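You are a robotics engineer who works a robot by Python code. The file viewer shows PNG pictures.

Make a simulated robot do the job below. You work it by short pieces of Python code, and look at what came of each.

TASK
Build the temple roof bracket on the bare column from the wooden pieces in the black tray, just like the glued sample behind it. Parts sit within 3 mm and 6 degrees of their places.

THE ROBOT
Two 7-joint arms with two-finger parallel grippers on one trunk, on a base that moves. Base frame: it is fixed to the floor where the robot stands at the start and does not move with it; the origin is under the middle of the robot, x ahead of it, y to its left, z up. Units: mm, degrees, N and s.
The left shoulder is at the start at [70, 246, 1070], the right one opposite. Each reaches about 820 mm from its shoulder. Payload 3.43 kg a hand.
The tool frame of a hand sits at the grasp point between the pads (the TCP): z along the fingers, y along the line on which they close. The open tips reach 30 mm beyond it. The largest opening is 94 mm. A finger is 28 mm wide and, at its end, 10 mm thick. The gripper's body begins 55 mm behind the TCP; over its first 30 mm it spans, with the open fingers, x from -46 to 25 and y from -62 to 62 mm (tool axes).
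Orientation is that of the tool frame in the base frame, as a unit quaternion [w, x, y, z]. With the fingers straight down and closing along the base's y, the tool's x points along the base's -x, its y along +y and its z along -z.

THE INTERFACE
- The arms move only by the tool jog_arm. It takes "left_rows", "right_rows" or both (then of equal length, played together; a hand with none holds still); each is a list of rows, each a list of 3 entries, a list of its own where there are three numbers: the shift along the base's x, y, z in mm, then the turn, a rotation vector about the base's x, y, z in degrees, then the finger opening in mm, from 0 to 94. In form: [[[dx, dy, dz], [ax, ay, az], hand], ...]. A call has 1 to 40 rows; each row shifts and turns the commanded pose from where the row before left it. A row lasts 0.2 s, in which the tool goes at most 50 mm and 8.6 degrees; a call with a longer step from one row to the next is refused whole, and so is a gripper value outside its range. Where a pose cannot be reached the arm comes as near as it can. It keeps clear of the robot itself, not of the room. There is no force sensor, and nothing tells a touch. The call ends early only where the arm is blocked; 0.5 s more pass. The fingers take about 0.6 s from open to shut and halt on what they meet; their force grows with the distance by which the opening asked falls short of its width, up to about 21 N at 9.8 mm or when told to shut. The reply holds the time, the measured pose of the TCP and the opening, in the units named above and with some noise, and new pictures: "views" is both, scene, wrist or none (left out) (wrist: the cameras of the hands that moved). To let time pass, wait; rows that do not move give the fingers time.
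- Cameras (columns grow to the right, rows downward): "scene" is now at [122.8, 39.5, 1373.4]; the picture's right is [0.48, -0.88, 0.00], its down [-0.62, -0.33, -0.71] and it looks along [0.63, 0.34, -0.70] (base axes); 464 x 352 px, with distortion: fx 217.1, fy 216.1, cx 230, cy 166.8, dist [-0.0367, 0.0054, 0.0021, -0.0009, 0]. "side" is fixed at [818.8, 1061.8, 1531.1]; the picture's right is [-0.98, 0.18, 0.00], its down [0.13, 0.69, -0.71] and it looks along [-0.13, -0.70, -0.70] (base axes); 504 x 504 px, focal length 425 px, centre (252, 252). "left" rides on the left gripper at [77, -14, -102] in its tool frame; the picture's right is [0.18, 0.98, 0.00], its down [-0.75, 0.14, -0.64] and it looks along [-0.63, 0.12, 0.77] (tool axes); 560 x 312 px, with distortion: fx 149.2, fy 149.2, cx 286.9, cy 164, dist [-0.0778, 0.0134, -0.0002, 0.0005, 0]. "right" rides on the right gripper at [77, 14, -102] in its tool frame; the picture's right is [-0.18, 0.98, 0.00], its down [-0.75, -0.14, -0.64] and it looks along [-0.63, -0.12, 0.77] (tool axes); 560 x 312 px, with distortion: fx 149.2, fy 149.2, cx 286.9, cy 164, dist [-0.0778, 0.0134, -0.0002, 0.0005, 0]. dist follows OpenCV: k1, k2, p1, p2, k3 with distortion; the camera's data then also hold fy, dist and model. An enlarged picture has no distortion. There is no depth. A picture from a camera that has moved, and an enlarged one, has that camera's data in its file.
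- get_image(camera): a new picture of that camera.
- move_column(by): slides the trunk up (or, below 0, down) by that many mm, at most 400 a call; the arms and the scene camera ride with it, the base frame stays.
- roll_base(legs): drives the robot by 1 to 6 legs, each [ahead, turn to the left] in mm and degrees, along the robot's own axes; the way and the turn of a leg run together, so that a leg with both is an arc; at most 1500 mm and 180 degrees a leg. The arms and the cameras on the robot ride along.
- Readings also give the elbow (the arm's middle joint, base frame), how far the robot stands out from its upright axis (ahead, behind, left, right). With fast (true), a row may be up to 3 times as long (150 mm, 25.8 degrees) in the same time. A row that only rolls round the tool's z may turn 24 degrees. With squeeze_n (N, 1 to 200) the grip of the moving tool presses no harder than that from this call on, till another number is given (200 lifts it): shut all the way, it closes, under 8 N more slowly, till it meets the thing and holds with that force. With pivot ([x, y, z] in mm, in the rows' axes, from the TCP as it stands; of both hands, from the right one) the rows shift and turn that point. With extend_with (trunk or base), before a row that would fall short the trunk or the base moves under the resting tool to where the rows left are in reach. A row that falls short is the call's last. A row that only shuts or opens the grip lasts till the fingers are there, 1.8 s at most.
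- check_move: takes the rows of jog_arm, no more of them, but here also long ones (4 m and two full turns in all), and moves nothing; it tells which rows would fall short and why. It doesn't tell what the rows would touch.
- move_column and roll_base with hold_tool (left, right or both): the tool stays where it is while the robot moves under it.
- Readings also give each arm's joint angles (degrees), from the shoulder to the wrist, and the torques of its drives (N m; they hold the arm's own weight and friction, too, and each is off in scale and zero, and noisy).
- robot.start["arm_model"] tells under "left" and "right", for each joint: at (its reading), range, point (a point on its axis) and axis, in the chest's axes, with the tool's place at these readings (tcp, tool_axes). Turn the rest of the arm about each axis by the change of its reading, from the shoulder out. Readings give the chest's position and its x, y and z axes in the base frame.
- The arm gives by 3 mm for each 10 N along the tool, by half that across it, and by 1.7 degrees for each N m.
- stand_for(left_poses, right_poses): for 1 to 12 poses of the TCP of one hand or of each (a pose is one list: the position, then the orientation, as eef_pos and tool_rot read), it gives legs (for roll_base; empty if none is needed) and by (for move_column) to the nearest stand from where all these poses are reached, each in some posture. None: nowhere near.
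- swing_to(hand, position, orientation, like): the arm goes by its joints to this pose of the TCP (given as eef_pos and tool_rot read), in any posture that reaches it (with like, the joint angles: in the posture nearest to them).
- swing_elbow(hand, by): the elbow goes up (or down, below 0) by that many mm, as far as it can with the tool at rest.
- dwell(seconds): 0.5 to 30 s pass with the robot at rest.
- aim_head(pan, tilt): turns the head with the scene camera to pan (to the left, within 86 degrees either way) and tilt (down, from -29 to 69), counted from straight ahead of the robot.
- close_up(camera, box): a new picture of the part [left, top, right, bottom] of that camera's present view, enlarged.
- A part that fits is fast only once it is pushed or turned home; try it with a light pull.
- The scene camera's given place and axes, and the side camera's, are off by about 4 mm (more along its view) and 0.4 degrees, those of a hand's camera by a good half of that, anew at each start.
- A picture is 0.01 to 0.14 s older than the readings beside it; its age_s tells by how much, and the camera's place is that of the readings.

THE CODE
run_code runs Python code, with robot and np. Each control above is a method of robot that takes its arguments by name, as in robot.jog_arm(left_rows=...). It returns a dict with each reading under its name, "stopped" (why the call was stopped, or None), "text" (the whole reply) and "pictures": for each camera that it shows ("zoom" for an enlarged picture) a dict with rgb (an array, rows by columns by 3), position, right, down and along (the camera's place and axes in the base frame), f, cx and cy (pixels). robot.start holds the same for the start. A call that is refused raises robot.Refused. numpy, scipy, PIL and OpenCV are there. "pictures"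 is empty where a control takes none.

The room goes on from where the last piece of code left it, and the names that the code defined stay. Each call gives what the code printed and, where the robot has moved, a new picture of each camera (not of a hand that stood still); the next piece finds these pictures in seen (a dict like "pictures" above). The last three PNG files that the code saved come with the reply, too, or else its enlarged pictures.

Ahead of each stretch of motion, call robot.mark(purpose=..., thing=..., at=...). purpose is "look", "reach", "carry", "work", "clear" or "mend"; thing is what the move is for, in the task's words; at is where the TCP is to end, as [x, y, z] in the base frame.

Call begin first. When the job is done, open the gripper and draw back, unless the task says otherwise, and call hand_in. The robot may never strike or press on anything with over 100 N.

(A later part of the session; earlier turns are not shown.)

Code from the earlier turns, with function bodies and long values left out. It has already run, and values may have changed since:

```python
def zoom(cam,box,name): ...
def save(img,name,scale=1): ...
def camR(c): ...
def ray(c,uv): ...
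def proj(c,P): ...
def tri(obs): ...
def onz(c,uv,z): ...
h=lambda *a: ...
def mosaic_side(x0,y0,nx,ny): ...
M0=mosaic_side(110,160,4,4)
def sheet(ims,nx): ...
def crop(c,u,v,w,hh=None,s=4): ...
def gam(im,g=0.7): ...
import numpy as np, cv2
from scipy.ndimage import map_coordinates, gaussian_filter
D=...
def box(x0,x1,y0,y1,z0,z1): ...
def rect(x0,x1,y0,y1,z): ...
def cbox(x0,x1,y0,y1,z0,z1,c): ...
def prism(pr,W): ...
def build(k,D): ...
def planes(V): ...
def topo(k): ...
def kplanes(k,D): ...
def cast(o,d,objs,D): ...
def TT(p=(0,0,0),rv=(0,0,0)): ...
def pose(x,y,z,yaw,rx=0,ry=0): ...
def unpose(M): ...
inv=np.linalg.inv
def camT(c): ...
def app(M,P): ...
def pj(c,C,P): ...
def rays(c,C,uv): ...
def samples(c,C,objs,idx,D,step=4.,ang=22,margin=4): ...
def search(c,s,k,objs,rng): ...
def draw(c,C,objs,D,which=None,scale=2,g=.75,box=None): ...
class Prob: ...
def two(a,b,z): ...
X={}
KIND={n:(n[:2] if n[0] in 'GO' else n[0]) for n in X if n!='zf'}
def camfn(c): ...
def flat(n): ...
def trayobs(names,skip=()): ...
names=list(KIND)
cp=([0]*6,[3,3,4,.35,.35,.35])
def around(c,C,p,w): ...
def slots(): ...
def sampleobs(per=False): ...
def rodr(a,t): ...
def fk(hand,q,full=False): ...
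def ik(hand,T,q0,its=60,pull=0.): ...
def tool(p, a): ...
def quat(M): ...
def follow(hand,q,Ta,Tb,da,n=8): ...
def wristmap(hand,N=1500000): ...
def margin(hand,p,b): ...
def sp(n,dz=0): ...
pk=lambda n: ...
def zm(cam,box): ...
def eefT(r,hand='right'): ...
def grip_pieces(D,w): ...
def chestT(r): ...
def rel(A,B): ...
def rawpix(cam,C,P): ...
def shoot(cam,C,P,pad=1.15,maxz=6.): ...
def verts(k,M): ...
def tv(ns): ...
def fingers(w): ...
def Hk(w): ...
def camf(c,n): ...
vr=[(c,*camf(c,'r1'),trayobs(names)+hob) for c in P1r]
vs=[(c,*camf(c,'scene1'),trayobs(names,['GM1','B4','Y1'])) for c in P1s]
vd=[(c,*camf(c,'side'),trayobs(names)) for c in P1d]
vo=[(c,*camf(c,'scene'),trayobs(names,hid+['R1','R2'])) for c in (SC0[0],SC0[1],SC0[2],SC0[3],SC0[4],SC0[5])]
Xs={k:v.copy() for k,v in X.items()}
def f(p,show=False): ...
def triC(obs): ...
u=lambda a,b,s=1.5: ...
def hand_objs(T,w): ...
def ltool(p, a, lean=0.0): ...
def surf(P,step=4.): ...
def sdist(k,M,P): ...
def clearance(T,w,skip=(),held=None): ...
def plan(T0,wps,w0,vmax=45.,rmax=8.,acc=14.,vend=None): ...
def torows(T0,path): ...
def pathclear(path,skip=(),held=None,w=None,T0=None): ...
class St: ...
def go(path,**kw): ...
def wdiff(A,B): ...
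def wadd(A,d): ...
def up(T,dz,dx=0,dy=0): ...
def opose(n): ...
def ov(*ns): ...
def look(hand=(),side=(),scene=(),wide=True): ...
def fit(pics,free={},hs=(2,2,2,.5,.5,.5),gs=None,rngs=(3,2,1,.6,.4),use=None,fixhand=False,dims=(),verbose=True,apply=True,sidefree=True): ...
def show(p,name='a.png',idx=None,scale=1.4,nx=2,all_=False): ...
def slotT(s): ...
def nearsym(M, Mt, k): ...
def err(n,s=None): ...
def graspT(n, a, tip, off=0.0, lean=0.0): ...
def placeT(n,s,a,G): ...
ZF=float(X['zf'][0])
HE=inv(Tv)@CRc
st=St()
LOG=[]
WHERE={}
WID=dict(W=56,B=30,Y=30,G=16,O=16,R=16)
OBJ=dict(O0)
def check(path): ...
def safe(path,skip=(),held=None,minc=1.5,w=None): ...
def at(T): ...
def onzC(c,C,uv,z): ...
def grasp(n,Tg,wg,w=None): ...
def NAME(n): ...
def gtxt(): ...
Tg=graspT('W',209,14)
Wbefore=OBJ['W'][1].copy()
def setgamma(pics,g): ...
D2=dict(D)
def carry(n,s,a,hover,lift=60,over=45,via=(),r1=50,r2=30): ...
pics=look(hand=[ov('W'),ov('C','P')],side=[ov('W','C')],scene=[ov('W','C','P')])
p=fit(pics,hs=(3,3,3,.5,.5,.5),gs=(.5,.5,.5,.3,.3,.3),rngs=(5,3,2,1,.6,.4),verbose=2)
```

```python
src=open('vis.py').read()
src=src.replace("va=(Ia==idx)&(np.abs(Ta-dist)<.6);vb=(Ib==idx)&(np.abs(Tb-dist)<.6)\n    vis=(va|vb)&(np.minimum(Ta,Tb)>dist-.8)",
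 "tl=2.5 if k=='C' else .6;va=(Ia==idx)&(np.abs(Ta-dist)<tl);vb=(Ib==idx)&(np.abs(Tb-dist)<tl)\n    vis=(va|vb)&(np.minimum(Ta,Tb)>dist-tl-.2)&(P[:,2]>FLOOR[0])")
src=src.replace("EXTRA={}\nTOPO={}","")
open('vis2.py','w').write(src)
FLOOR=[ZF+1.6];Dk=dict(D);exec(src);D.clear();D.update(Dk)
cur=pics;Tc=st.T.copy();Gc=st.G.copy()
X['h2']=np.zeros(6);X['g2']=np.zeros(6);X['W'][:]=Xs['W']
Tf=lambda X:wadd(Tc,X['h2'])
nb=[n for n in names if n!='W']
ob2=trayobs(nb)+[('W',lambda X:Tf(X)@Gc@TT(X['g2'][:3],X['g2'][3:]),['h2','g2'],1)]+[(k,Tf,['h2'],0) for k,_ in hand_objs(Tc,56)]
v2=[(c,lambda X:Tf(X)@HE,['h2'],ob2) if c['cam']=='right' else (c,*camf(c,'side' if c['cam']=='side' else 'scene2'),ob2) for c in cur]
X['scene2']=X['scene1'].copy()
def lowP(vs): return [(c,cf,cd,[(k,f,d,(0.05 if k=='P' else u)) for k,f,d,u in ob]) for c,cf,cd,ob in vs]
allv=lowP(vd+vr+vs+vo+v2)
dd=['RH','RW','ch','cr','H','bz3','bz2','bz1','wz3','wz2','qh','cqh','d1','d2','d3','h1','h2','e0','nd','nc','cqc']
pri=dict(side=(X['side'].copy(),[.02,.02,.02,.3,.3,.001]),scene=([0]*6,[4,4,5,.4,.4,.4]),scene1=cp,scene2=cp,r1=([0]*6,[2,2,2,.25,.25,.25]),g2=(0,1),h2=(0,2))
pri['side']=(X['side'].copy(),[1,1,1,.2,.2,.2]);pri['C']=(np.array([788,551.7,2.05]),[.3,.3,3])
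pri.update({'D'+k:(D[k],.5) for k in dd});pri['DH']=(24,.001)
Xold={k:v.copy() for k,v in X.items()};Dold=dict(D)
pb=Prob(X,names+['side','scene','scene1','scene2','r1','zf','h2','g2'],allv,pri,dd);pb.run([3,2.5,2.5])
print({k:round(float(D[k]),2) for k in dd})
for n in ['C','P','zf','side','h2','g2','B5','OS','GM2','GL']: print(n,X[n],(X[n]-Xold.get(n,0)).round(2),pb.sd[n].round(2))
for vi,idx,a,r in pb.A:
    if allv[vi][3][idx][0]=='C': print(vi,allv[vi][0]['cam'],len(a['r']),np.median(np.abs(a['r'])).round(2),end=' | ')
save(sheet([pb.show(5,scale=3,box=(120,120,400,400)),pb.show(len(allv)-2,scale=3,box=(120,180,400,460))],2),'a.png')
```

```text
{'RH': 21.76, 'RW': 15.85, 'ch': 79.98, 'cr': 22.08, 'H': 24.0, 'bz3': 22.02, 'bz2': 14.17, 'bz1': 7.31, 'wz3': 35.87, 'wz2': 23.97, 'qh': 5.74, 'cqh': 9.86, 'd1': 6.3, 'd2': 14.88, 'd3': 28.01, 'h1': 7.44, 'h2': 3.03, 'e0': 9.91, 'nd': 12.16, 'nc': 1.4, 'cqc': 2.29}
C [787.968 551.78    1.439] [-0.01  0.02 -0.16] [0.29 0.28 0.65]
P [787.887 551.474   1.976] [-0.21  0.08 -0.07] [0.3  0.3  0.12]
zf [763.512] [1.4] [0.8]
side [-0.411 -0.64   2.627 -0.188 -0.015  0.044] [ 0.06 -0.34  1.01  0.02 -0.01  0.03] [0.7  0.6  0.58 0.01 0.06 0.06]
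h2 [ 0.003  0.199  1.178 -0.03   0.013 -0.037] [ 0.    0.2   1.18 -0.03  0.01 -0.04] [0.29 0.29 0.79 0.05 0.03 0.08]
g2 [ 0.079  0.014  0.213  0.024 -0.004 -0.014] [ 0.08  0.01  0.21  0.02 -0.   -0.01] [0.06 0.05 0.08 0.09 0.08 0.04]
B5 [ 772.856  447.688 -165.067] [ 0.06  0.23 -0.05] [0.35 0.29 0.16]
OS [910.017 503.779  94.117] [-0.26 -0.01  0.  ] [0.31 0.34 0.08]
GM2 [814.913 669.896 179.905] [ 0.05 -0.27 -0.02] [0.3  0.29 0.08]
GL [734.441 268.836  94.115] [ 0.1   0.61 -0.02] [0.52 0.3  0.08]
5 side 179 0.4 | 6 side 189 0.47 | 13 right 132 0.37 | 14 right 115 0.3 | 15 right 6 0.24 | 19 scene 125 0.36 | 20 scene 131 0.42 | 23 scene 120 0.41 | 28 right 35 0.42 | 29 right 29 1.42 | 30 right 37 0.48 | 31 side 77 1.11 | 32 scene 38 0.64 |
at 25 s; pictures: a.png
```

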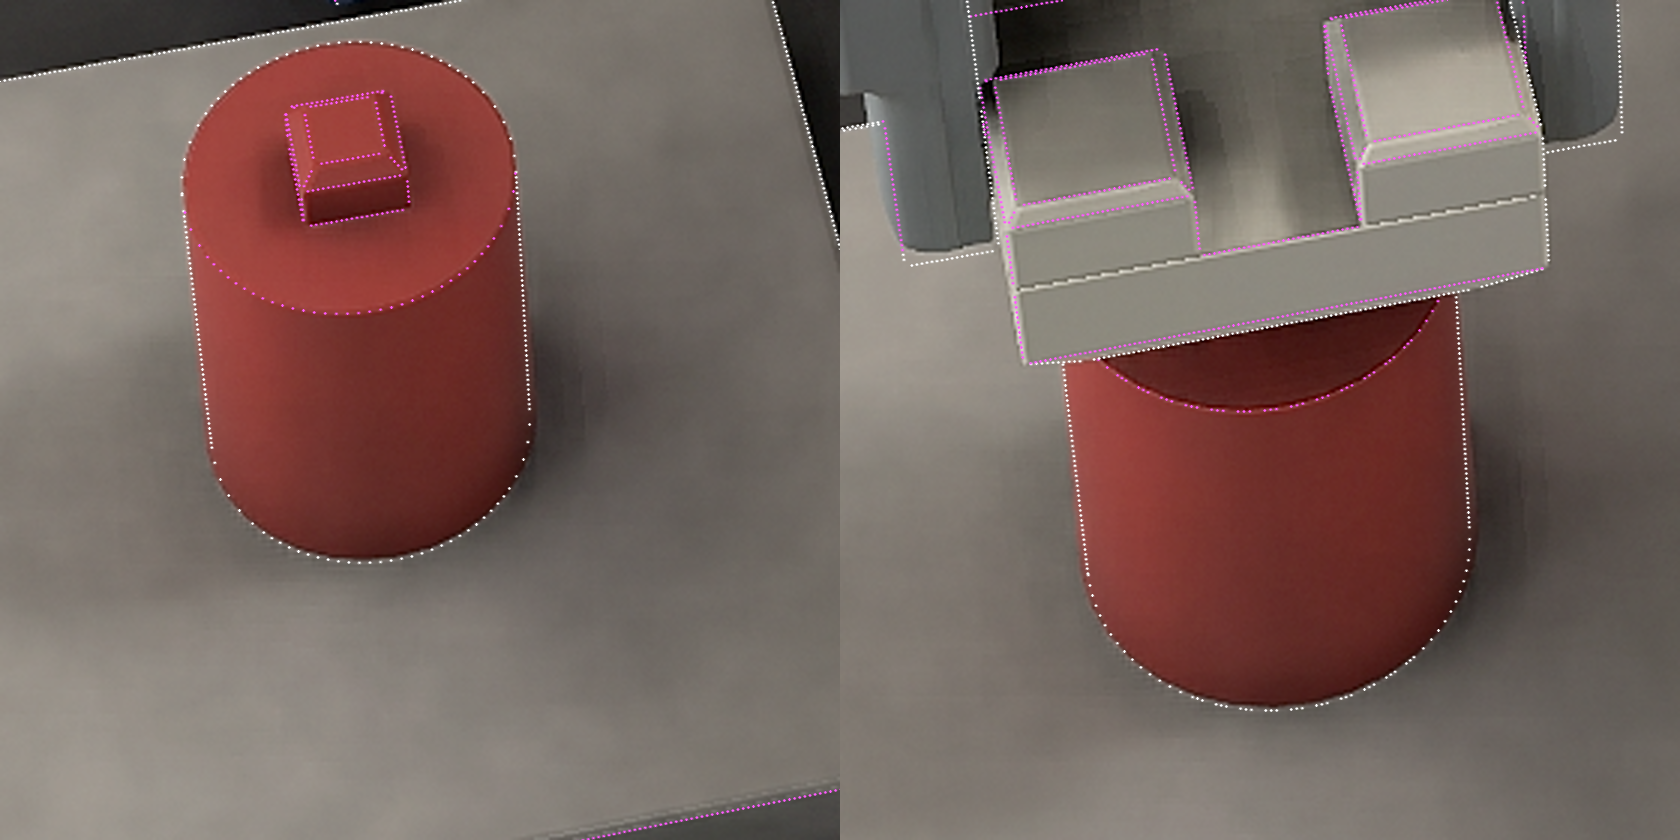

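```python
src=src.replace("&(P[:,2]>FLOOR[0])","&(P[:,2]>FLOOR[0]+(40 if k=='C' else 0))");open('vis2.py','w').write(src)
Dk=dict(D);exec(src);D.clear();D.update(Dk)
D.update(RH=21.85,RW=15.9,ch=80.,cr=22.,H=24.,bz3=22.,bz2=14.,bz1=7.1,wz3=36.,wz2=24.,qh=5.9,cqh=10.,d1=6.2,d2=14.9,d3=28.,h1=7.4,h2=2.8,e0=10.,nd=12.15,nc=1.45,cqc=2.2)
FLOOR[0]=X['zf'][0]+1.6
pri['side']=(X['side'].copy(),[.3,.3,.3,.2,.2,.2])
pb=Prob(X,names+['side','scene','scene1','scene2','r1','zf','h2','g2'],allv,pri);pb.run([2.5,2.5])
for n in ['C','P','zf','side','h2','g2']: print(n,X[n])
ZF=float(X['zf'][0]);Cside=camf(M0,'side')[0](X)
for n in nb: OBJ[n]=(KIND[n],flat(n)(X))
CY=float(X['P'][2]);OBJ['C']=('C',pose(X['C'][0],X['C'][1],ZF,CY))
st.T=wadd(Tc,X['h2']);st.G=Gc@TT(X['g2'][:3],X['g2'][3:]);SL=slots()
ctl=open('ctl.py').read().replace("(0.25 if n=='P' else 1)","(0.05 if n=='P' else 1)").replace("class St: pass","").replace("save(sheet([p.show(i,scale=scale,which=None if all_ else range(n)) for i in (idx or range(len(p.views)))],nx),name)","save(pack([p.show(i,scale=scale,which=None if all_ else range(n)) for i in (idx or range(len(p.views)))]),name)")
exec(ctl)
def pack(ims,W=1570):
    rows=[];cur=[]
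    for im in ims:
        if cur and sum(i.shape[1] for i in cur)+im.shape[1]>W: rows.append(cur);cur=[]
        cur.append(im)
    rows.append(cur);out=[]
    for r in rows:
        o=np.zeros((max(i.shape[0] for i in r),max(W,sum(i.shape[1] for i in r)),3),np.uint8);x=0
        for i in r:o[:i.shape[0],x:x+i.shape[1]]=i;x+=i.shape[1]
        out.append(o[:,:W])
    o=np.concatenate(out)
    if o.shape[0]>1900:o=cv2.resize(o,None,fx=1900/o.shape[0],fy=1900/o.shape[0],interpolation=cv2.INTER_AREA)
    return o
p=fit(cur,gs=(.5,.5,.5,.3,.3,.3),rngs=(.6,.4),verbose=2)
print('G',gtxt(),'err',err('W'))
```

```text
C [787.953 551.687   1.585]
P [787.924 551.325   1.974]
zf [763.343]
side [-0.403 -0.599  2.641 -0.184 -0.017  0.046]
h2 [ 0.023  0.008  1.041 -0.037  0.005 -0.032]
g2 [ 0.065  0.003  0.101  0.001 -0.02  -0.019]
  hand [ 0.01 -0.04 -0.01  0.02 -0.    0.  ] sd [0.05 0.09 0.07 0.04 0.02 0.02]
  grip [ 0.   -0.01 -0.   -0.01 -0.    0.  ] sd [0.05 0.05 0.06 0.08 0.07 0.04]
  scene [-0.35 -0.52 -0.   -0.03  0.02 -0.02] sd [0.69 0.74 0.38 0.05 0.05 0.03]
  v 0 right GM2:11/0.38 OS:151/0.17 R3:17/0.21 B5:99/0.37 B6:60/0.30 B7:64/0.37 B8:16/0.34 Y2:18/0.35 W:230/0.26 C:11/0.31 P:108/0.50
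  v 1 right GM2:26/0.16 OS:88/0.35 B6:91/0.21 B8:62/0.25 W:620/0.45 C:14/0.98 P:67/0.43
  v 2 right OS:189/0.22 B5:45/0.63 B6:75/0.17 Y2:17/0.12 W:257/0.26 C:11/0.45 P:144/0.57
  v 3 side W:430/0.43 C:37/0.70 P:177/0.48
  v 4 scene GS:34/0.13 GM2:156/0.12 OL:7/0.04 B5:121/0.19 W:108/0.36 C:7/0.98 P:184/0.68
  vis-cmd [ 3.27 -0.91 -0.85 -0.15 -0.11 -0.02]
G [ 1.32 -0.08 44.33 -0.12 -0.15 -0.27] err [-0.299  0.435 14.127  0.293  0.176  0.173]
at 25 s; pictures: none, as the robot has not moved
```

```python
def lower(n,a,hz,d=None,lead=2.5,vmax=5,vend=1.5,minc=1.0,T=None):
    Tp=placeT(n,WHERE[n],a,st.G) if T is None else T
    if d is not None: Tp=wadd(Tp,np.array(d,float))
    h0=st.T[2,3]-Tp[2,3]
    wps=([(up(Tp,h0-lead),st.w,1.0)] if h0-lead>hz+1 else [])+[(up(Tp,hz),st.w,0)]
    path=plan(st.T,wps,st.w,vmax=vmax,rmax=2,acc=2.5,vend=vend)
    c=pathclear(path,held=(n,st.G),w=st.wr);print(c);assert c['fing'][0]>=minc and c['body'][0]>3
    robot.mark(purpose='carry',thing=NAME(n),at=at(Tp))
    go(path)
lower('W',272,8.5)
pics=look(hand=[ov('W')],side=[ov('W','C')],scene=[ov('W','C','P')])
p=fit(pics,hs=(1,1,1,.3,.3,.3),gs=(.1,.1,.1,.1,.1,.1),rngs=(2,1,.6,.4));print('G',gtxt(),'err',err('W'))
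```

```text
{'fing': (22.7, 'C', 3), 'body': (30.0, 'B1', 0), 'held': (-1.5, 'C', 3)}
rows 4 t 26.4 read-cmd [ 0.93 -1.13  1.38  0.24  0.09  0.23] w 56.0 q [127.8, 17.6, 19.1, 108.7, -42.3, -38.3, -21.4] chest z 1209.9
  hand [ 0.3  -0.91 -0.01  0.2   0.1   0.15] sd [0.05 0.09 0.08 0.04 0.03 0.02]
  grip [ 0.03 -0.02 -0.01 -0.01 -0.01  0.03] sd [0.04 0.04 0.05 0.06 0.06 0.04]
  scene [-0.22  0.06 -0.03  0.01  0.02 -0.01] sd [0.72 0.75 0.38 0.05 0.05 0.03]
  res [0.31, 0.34, 0.46, 0.34]
  vis-cmd [ 3.56 -1.82 -0.86  0.04 -0.02  0.13]
G [ 1.36 -0.06 44.34 -0.12 -0.14 -0.3 ] err [ 0.176 -0.799  8.476  0.189  0.099  0.178]
at 26 s; pictures: scene, right, side, 155_zoom.png, 156_zoom.png, 157_zoom.png
```

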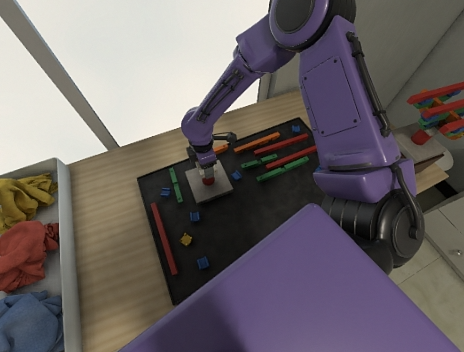

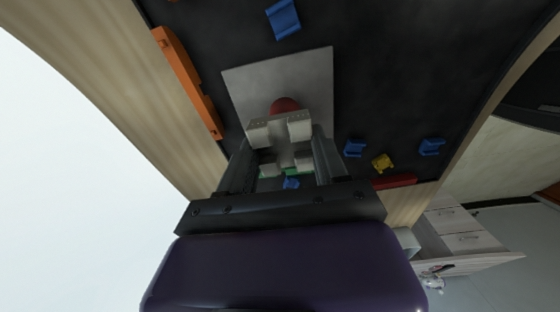

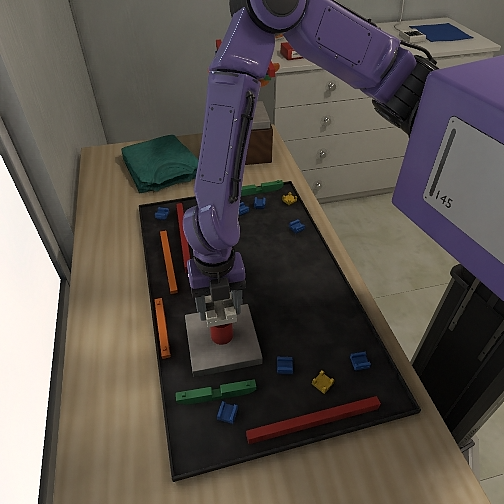

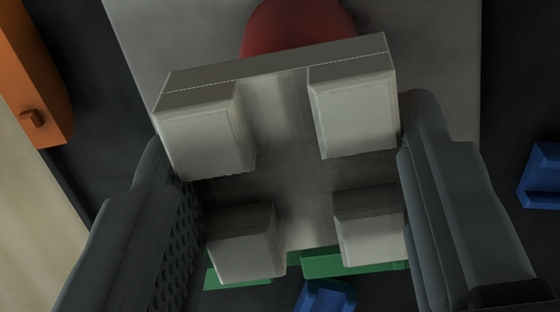

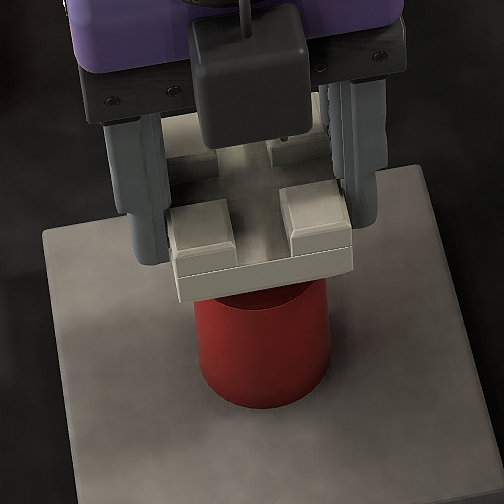

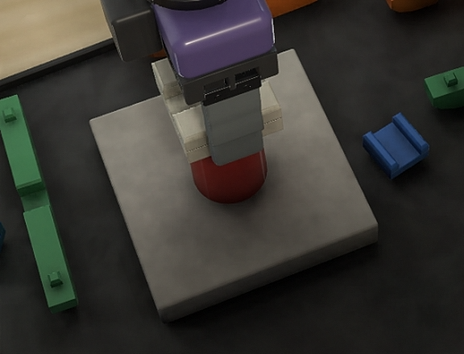

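```python
def quiet(): save(np.zeros((8,8,3),np.uint8),'a.png')
lower('W',272,3.5,lead=99)
pics=look(hand=[ov('W')],side=[ov('W','C')],scene=[ov('W','C','P')])
p=fit(pics,hs=(1,1,1,.3,.3,.3),gs=(.1,.1,.1,.1,.1,.1),rngs=(2,1,.6,.4));print('G',gtxt(),'err',err('W'));show(p,idx=[1,2])
```

```text
{'fing': (17.7, 'C', 3), 'body': (30.0, 'B1', 0), 'held': (-4.5, 'C', 1)}
rows 4 t 27.5 read-cmd [ 0.51 -0.17  1.76  0.43 -0.29 -0.08] w 56.0 q [127.4, 16.4, 18.6, 108.9, -43.1, -36.7, -20.3] chest z 1209.9
  hand [-0.62 -0.    0.31  0.04 -0.26 -0.3 ] sd [0.05 0.09 0.08 0.04 0.03 0.02]
  grip [-0.02  0.   -0.05 -0.   -0.   -0.02] sd [0.04 0.04 0.05 0.06 0.06 0.04]
  scene [-0.47 -0.61  0.01 -0.04  0.03 -0.02] sd [0.73 0.79 0.39 0.06 0.05 0.03]
  res [0.26, 0.36, 0.45, 0.36]
  vis-cmd [ 2.94 -1.82 -0.55  0.08 -0.27 -0.17]
G [ 1.33 -0.07 44.39 -0.12 -0.14 -0.29] err [-0.429  0.064  3.754  0.028 -0.257 -0.317]
at 27 s; pictures: scene, right, side, a.png
```

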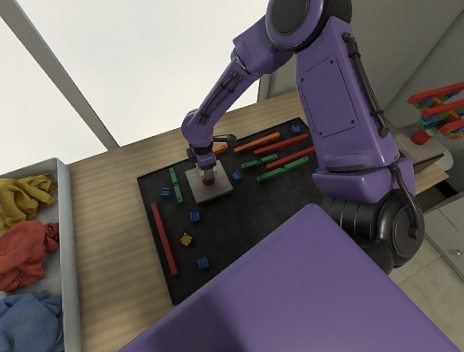

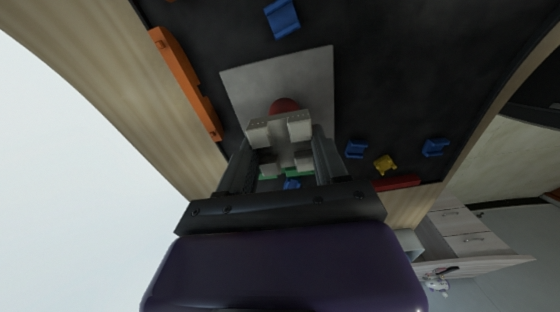

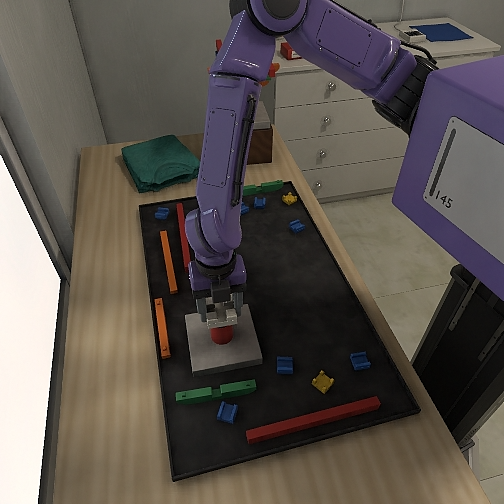

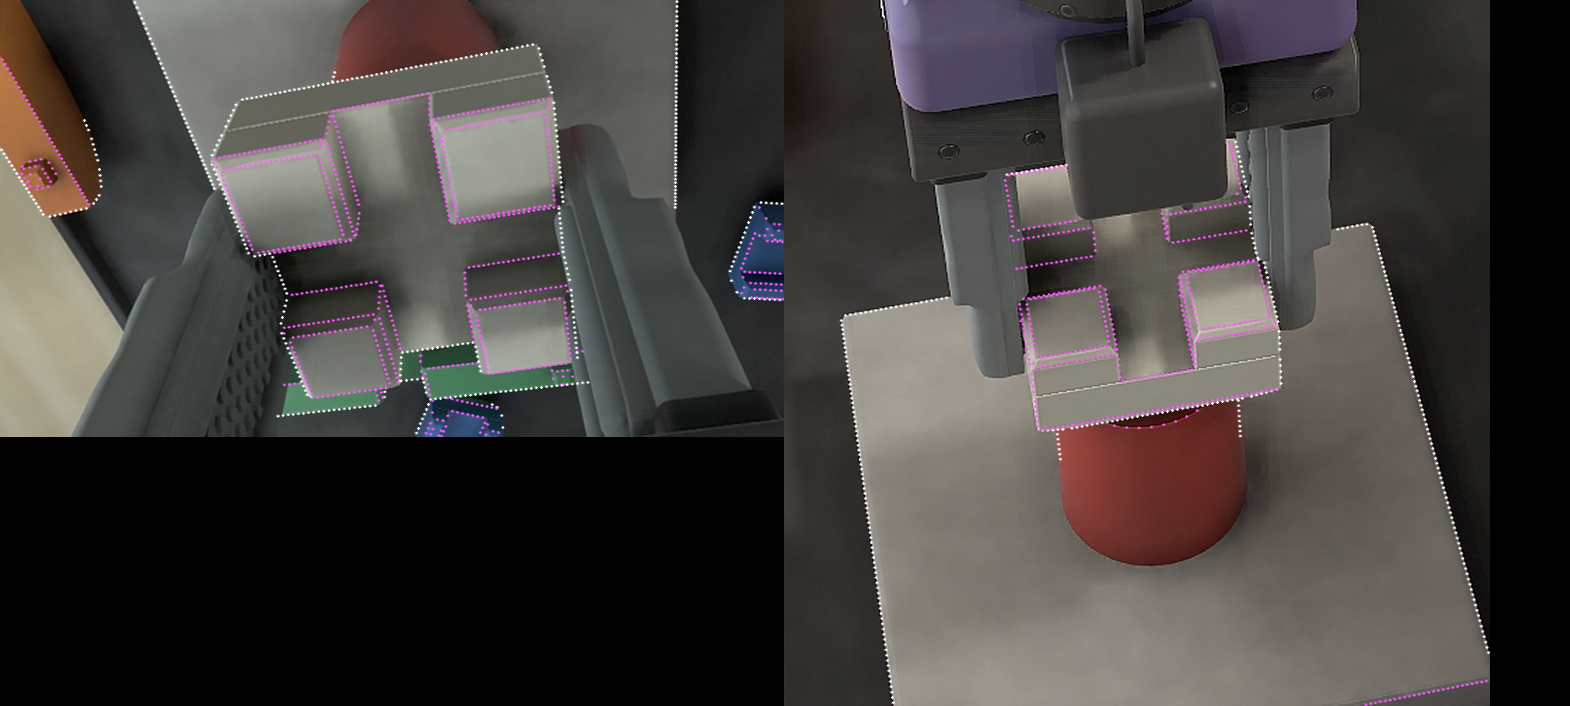

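```python
def blend(k=3,wl=0.5):
    # expected pose at rest: the command plus the recent offsets seen near here
    L=[];
    for c,T,e,hd in LOG[::-1]:
        if np.linalg.norm(c[:3,3]-st.cmd[:3,3])>45:break
        if not L or np.abs(c-L[-1][0]).max()>1e-6: L.append((c,wdiff(c,T)))
    o=np.array([x[1] for x in L[:k]])
    off=o[0] if len(o)==1 else wl*o[0]+(1-wl)*o[1:].mean(0)
    st.T=wadd(st.cmd,off)
blend()
lower('W',272,-0.9,lead=99)
pics=look(hand=[ov('W')],side=[ov('W','C')],scene=[ov('W','C','P')])
p=fit(pics,hs=(1,1,1,.3,.3,.3),gs=(.3,.3,.3,.3,.3,.3),rngs=(2,1,.6,.4));print('G',gtxt(),'err',err('W'));show(p,idx=[1,2])
```

```text
{'fing': (13.4, 'C', 3), 'body': (30.0, 'B1', 0), 'held': (-2.9, 'C', 0)}
rows 4 t 28.4 read-cmd [ 0.43 -0.41  2.26  0.39 -0.12  0.04] w 56.0 q [126.5, 16.8, 18.9, 108.2, -43.0, -37.0, -21.3] chest z 1210.0
  hand [-0.27  0.3   1.17  0.25  0.17  0.15] sd [0.05 0.09 0.08 0.04 0.03 0.02]
  grip [ 0.    0.03 -0.03  0.01 -0.05 -0.02] sd [0.05 0.05 0.06 0.09 0.07 0.04]
  scene [-0.63 -0.22  0.14 -0.01  0.04 -0.02] sd [0.74 0.79 0.39 0.06 0.05 0.03]
  res [0.28, 0.37, 0.43, 0.35]
  vis-cmd [ 2.9  -1.3   0.47  0.27 -0.    0.1 ]
G [ 1.34 -0.1  44.42 -0.12 -0.08 -0.27] err [-0.349  0.505  0.239  0.205  0.152  0.134]
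at 28 s; pictures: scene, right, side, a.png
```

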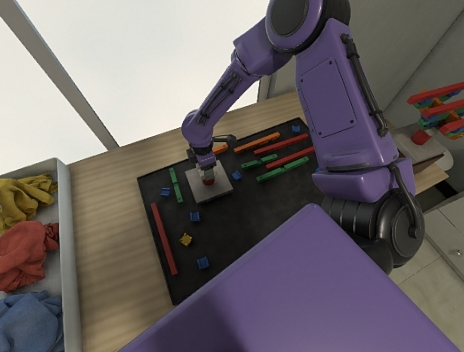

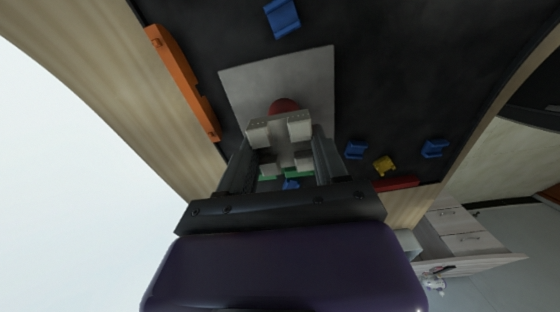

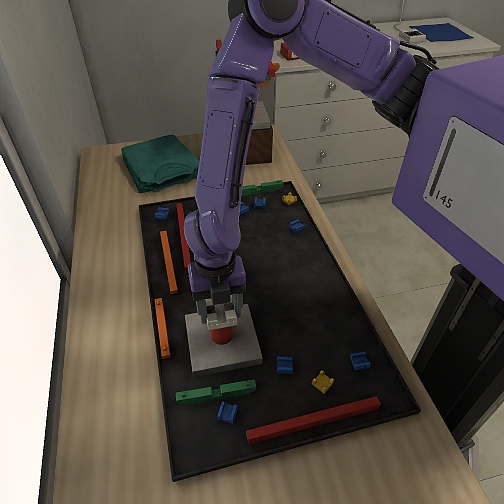

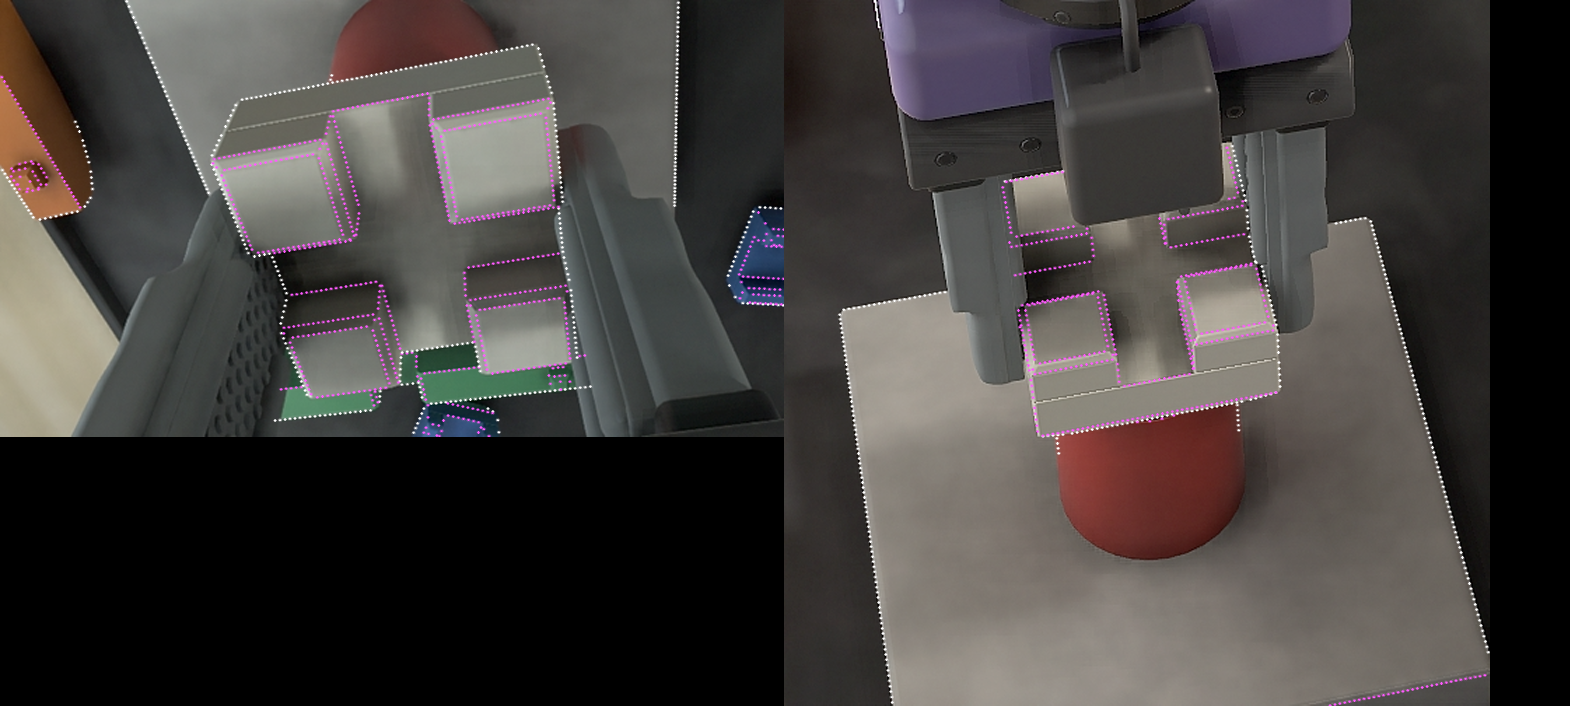

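```python
def release(dw=10,rise=32):
    n=st.held;OBJ[n]=(OBJ[n][0],opose(n));st.held=None;w=WID[n[0]]+dw;T=st.T.copy()
    path=[(T,w)]+plan(T,[(up(T,rise),w,0)],w,vmax=16,acc=6,vend=12)
    c=pathclear(path);print(c);assert c['fing'][0]>1 and c['body'][0]>3
    robot.mark(purpose='clear',thing=NAME(n),at=at(path[-1][0]))
    go(path);st.G=None
SEAT=(.7,.7,.5,.4,.4,.7)
def placed(): return [n for n in WHERE if n!=st.held]
def report():
    for n in placed(): print('   %-4s %-5s'%(n,WHERE[n]),err(n).round(2))
release(12,36)
pics=look(hand=[ov('W')],side=[ov('W','C')],scene=[ov('W','C','P')])
p=fit(pics,hs=(1.5,1.5,1.5,.4,.4,.4),free={'W':SEAT},rngs=(3,2,1,.6,.4));report();show(p,idx=[1,2])
```

```text
{'fing': (5.8, 'W', 0), 'body': (30.0, 'B1', 0)}
rows 6 t 30.2 read-cmd [ 0.73 -1.01  1.56  0.15 -0.04  0.04] w 67.7 q [131.8, 19.1, 20.4, 110.3, -39.8, -42.8, -21.0] chest z 1208.8
  hand [ 0.62  0.53 -0.62 -0.4   0.06  0.01] sd [0.05 0.13 0.1  0.05 0.03 0.03]
  W [ 0.01 -0.04 -0.02  0.09 -0.05 -0.02] sd [0.05 0.07 0.1  0.08 0.09 0.04]
  scene [-0.62 -0.38  0.01 -0.02  0.04 -0.02] sd [0.75 0.68 0.38 0.05 0.05 0.03]
  res [0.27, 0.36, 0.36, 0.39]
  vis-cmd [ 3.53 -0.76 -0.15 -0.13  0.06  0.11]
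   W    W     [-0.34  0.47  0.22  0.29  0.09  0.12]
at 30 s; pictures: scene, right, side, a.png
```

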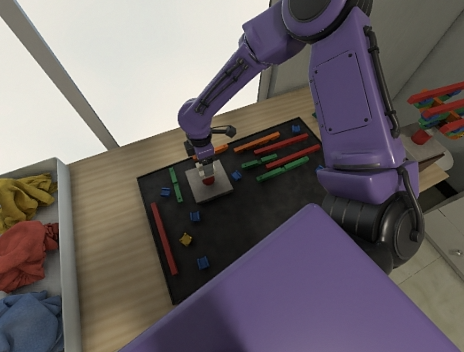

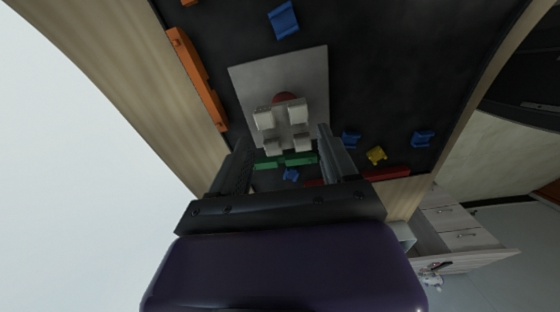

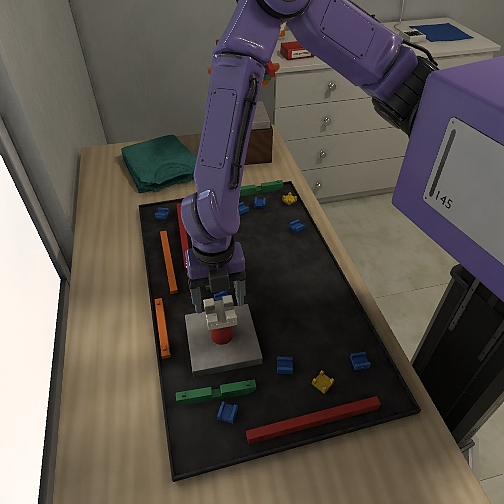

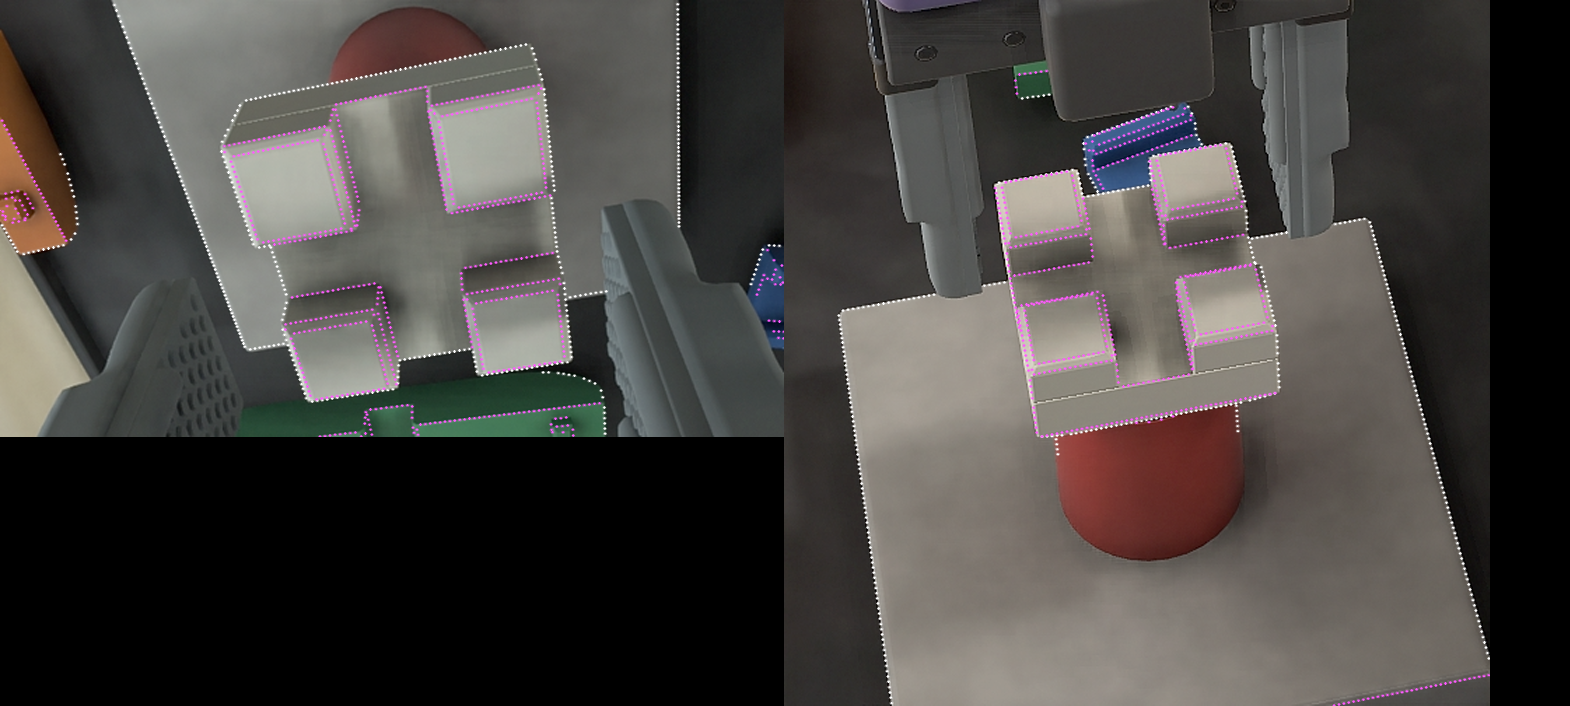

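```python
OFF={}
def tgtT(s):
    k,x,y,z,a=SL[s];o=OFF.get(s,(0,0,0,0));return OBJ['C'][1]@pose(x+o[0],y+o[1],z+o[2],a+o[3])
def placeT(n,s,a,G):
    Mt=tgtT(s);c=[Mt@pose(0,0,0,b)@inv(G) for b in ((0,90,180,270) if OBJ[n][0] in 'WY' else (0,180))]
    return max(c,key=lambda T:T[0,0]*np.cos(np.radians(a))+T[1,0]*np.sin(np.radians(a)))
def terr(n):
    M=opose(n);Mt=nearsym(M,tgtT(WHERE[n]),OBJ[n][0]);d=wdiff(Mt,M);R=OBJ['C'][1][:3,:3]
    return np.r_[R.T@d[:3],R.T@d[3:]].round(2)
def reach(n,Tg,w,hover,via=(),over=70,r2=45,minc=4):
    wps=[(T,w,r) for T,r in via]+[(up(Tg,over),w,r2),(up(Tg,hover),w,0)]
    path=plan(st.T,wps,st.w,vmax=45,acc=14,vend=9)
    safe(path,minc=minc)
    robot.mark(purpose='reach',thing=NAME(n),at=at(Tg))
    go(path)
Tg=graspT('GM2',180,14.5,25)
reach('GM2',Tg,28,20,over=125,r2=50)
pics=look(hand=[ov('GM2')],side=[ov('GM2','B8')])
p=fit(pics,hs=(2,2,2,.5,.5,.5),free={'GM2':(1,1,.02,.02,.02,1)},rngs=(4,3,2,1,.6,.4),verbose=2);show(p,all_=True)
print(wdiff(st.T,graspT('GM2',180,14.5,25)))
```

```text
18 {'fing': (10.5, 'GM2', 17), 'body': (30.0, 'B1', 0)} every row is in reach
rows 18 t 34.1 read-cmd [ 2.19  0.    1.61 -0.05 -0.1  -0.02] w 28.4 q [110.3, -12.5, 10.5, 75.7, 0.0, -40.0, 49.4] chest z 1209.1
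  hand [ 1.19 -1.11 -0.16 -0.37  0.01 -0.23] sd [0.06 0.09 0.11 0.11 0.08 0.05]
  GM2 [-0.04 -0.   -0.   -0.   -0.   -0.04] sd [0.05 0.03 0.02 0.02 0.02 0.04]
  v 0 right GM2:190/0.16 OS:6/0.09 B8:145/0.37 W:51/0.16 C:16/0.62 P:114/0.65
  v 1 right GM2:176/0.20 OS:20/0.07 B8:130/0.34 W:99/0.26 C:26/1.49 P:115/0.64
  v 2 side GM2:284/0.19 R3:59/0.16 B8:274/0.34 P:68/0.06
  vis-cmd [ 4.72 -1.88 -0.31 -0.3   0.14 -0.12]
[ -1.234   1.089 -19.837   0.369  -0.007   0.185]
at 34 s; pictures: scene, right, side, a.png
```

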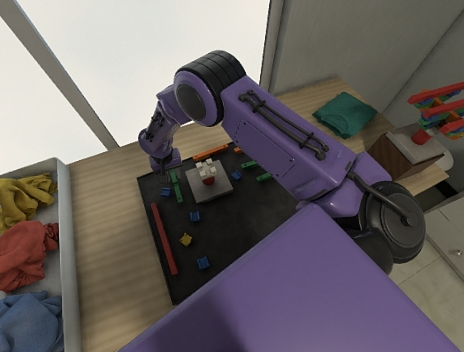

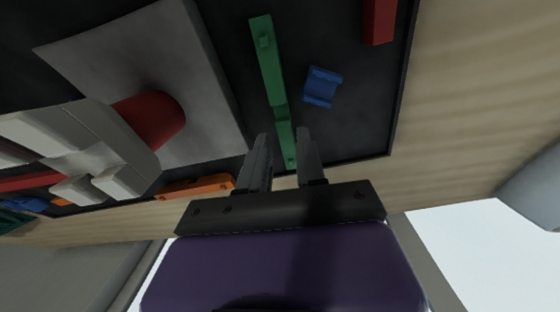

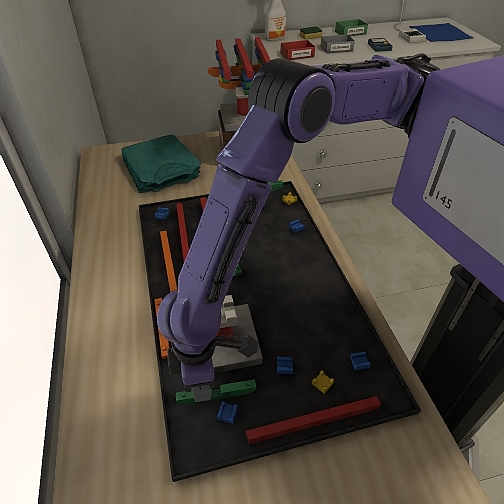

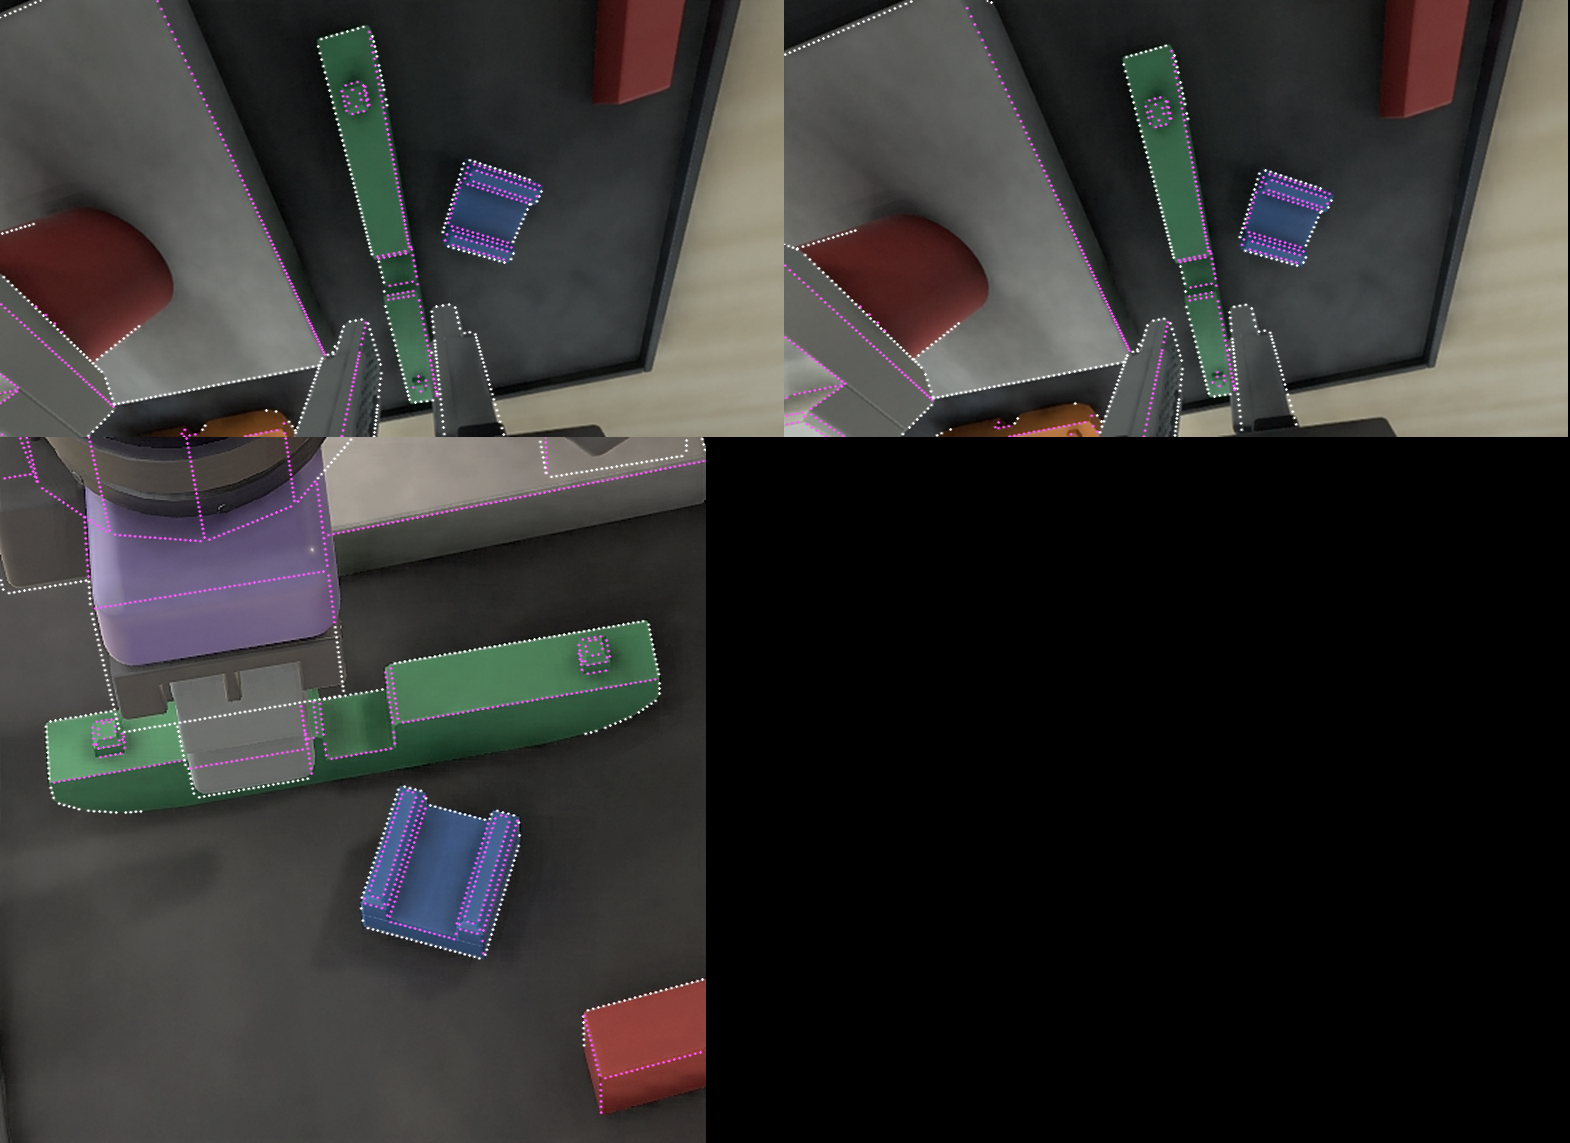

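```python
def seg(n,x0,x1):
    k=OBJ[n][0];V=np.concatenate(build(k,D));return app(opose(n),box(x0,x1,V[:,1].min(),V[:,1].max(),0,V[:,2].max()))
def toolbox(x0,x1,y=12,z0=10,z1=48): return app(st.T,box(x0,x1,-y,y,z0,z1))
def aftergrasp(n,hand,side,before):
    assert WID[n[0]]-2.5<st.wr<WID[n[0]]+1.2,st.wr
    pics=look(hand=hand,side=side)
    p=fit(pics,hs=(1.5,1.5,1.5,.4,.4,.4),gs=(1.5,1.5,1.5,.7,.7,.7),rngs=(3,2,1,.6,.4));print('G',gtxt(),'moved',wdiff(before,opose(n)).round(2));return p
def gtxt():
    G=st.G;a=np.degrees(np.arctan2(G[1,0],G[0,0]));M=G@pose(0,0,0,90*np.round(a/90))@TT((0,0,0),(180,0,0));return rel(np.eye(4),M).round(2)
n='GM2';before=OBJ[n][1].copy()
grasp(n,graspT(n,180,14.5,25),10)
p=aftergrasp(n,[toolbox(-45,25),toolbox(40,100)],[ov(n)],before)
OFF['g1']=(-.2,.35,.1,.05)
carry(n,'g1',272,17,lift=125,over=50,r1=25,r2=25)
st.sc=seen['scene']
def atcol(n,hand=None,side=None,scene=None,free=(),hs=(1.5,1.5,1.5,.4,.4,.4),gs=(.3,.3,.3,.3,.3,.3),rngs=(3,2,1,.6,.4),fs=(.3,.3,.1,.1,.1,.3),verbose=1):
    global pics
    pics=look(hand=hand,side=side,scene=scene)
    p=fit(pics,hs=hs,gs=gs,free={m:fs for m in free},rngs=rngs,verbose=verbose)
    if st.held: print('G',gtxt(),'\nTO TARGET',terr(n))
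    report();return p
p=atcol(n,[toolbox(-45,55,30),toolbox(40,100)],[ov(n,'W')],[ov(n,'W')],free=['W'],hs=(2.5,2.5,2.5,.5,.5,.5),rngs=(4,3,2,1,.6,.4),verbose=2);show(p)
```

```text
4 {'fing': (5.5, 'GM2', 1), 'body': (30.0, 'B1', 0)} every row is in reach
rows 5 t 35.7 read-cmd [ 1.02 -0.99  1.25 -0.07 -0.21 -0.21] w 15.4 q [106.9, -12.9, 9.8, 73.6, -0.5, -38.3, 48.8] chest z 1209.1
  hand [-0.49 -0.41 -0.68  0.06 -0.09 -0.21] sd [0.05 0.05 0.1  0.08 0.11 0.05]
  grip [-0.43  0.03  0.68 -0.04 -0.08 -0.19] sd [0.05 0.08 0.1  0.18 0.14 0.05]
  res [0.31, 0.28, 0.22, 0.23]
  vis-cmd [ 4.23 -2.28 -0.99 -0.24  0.05 -0.33]
G [24.57 -0.03 43.82 -0.04  0.08  0.19] moved [ 0.01 -0.29 -0.04  0.11 -0.01 -0.4 ]
20 {'fing': (18.5, 'W', 19), 'body': (30.0, 'B1', 0), 'held': (4.8, 'W', 19)} every row is in reach
rows 20 t 40.1 read-cmd [ 1.3  -0.5   2.11  0.28 -0.11 -0.11] w 15.4 q [131.3, 16.8, 22.9, 109.0, -38.1, -43.6, -19.7] chest z 1210.4
  hand [-0.76  0.41  1.07  0.17  0.11  0.15] sd [0.06 0.1  0.07 0.04 0.03 0.02]
  grip [0.01 0.12 0.03 0.21 0.09 0.  ] sd [0.04 0.04 0.09 0.1  0.1  0.04]
  W [ 0.05 -0.06 -0.1  -0.11 -0.06  0.07] sd [0.06 0.07 0.07 0.08 0.08 0.06]
  scene [-0.26 -0.49 -0.36 -0.03  0.02  0.  ] sd [0.64 0.49 0.49 0.03 0.05 0.03]
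  v 0 right GM2:223/0.20 OS:140/0.09 R3:82/0.21 B5:34/0.34 B6:57/0.35 B7:67/0.35 Y2:17/0.44 W:148/0.27 P:127/0.40
  v 1 right GM2:181/0.28 OS:87/0.17 R3:93/0.20 B6:79/0.24 Y2:26/0.36 W:224/0.28 P:100/0.35
  v 2 right GM2:267/0.21 OS:212/0.14 B5:72/0.39 B6:42/0.18 W:199/0.28 P:156/0.45
  v 3 side GM2:177/0.26 R1:20/0.21 W:252/0.38 C:10/1.59 P:156/0.48
  v 4 scene GS:12/0.10 GM2:186/0.20 OL:38/0.12 OS:86/0.19 B5:121/0.17 B8:42/0.28 W:149/0.28 P:102/0.70
  vis-cmd [ 3.47 -1.87  0.07  0.14 -0.13 -0.17]
G [24.58 -0.15 43.79  0.16 -0.    0.19] 
TO TARGET [-0.63  0.56 18.02  0.26 -0.11  0.15]
   W    W     [-0.29  0.4   0.12  0.18  0.04  0.18]
at 40 s; pictures: scene, right, side, a.png
```

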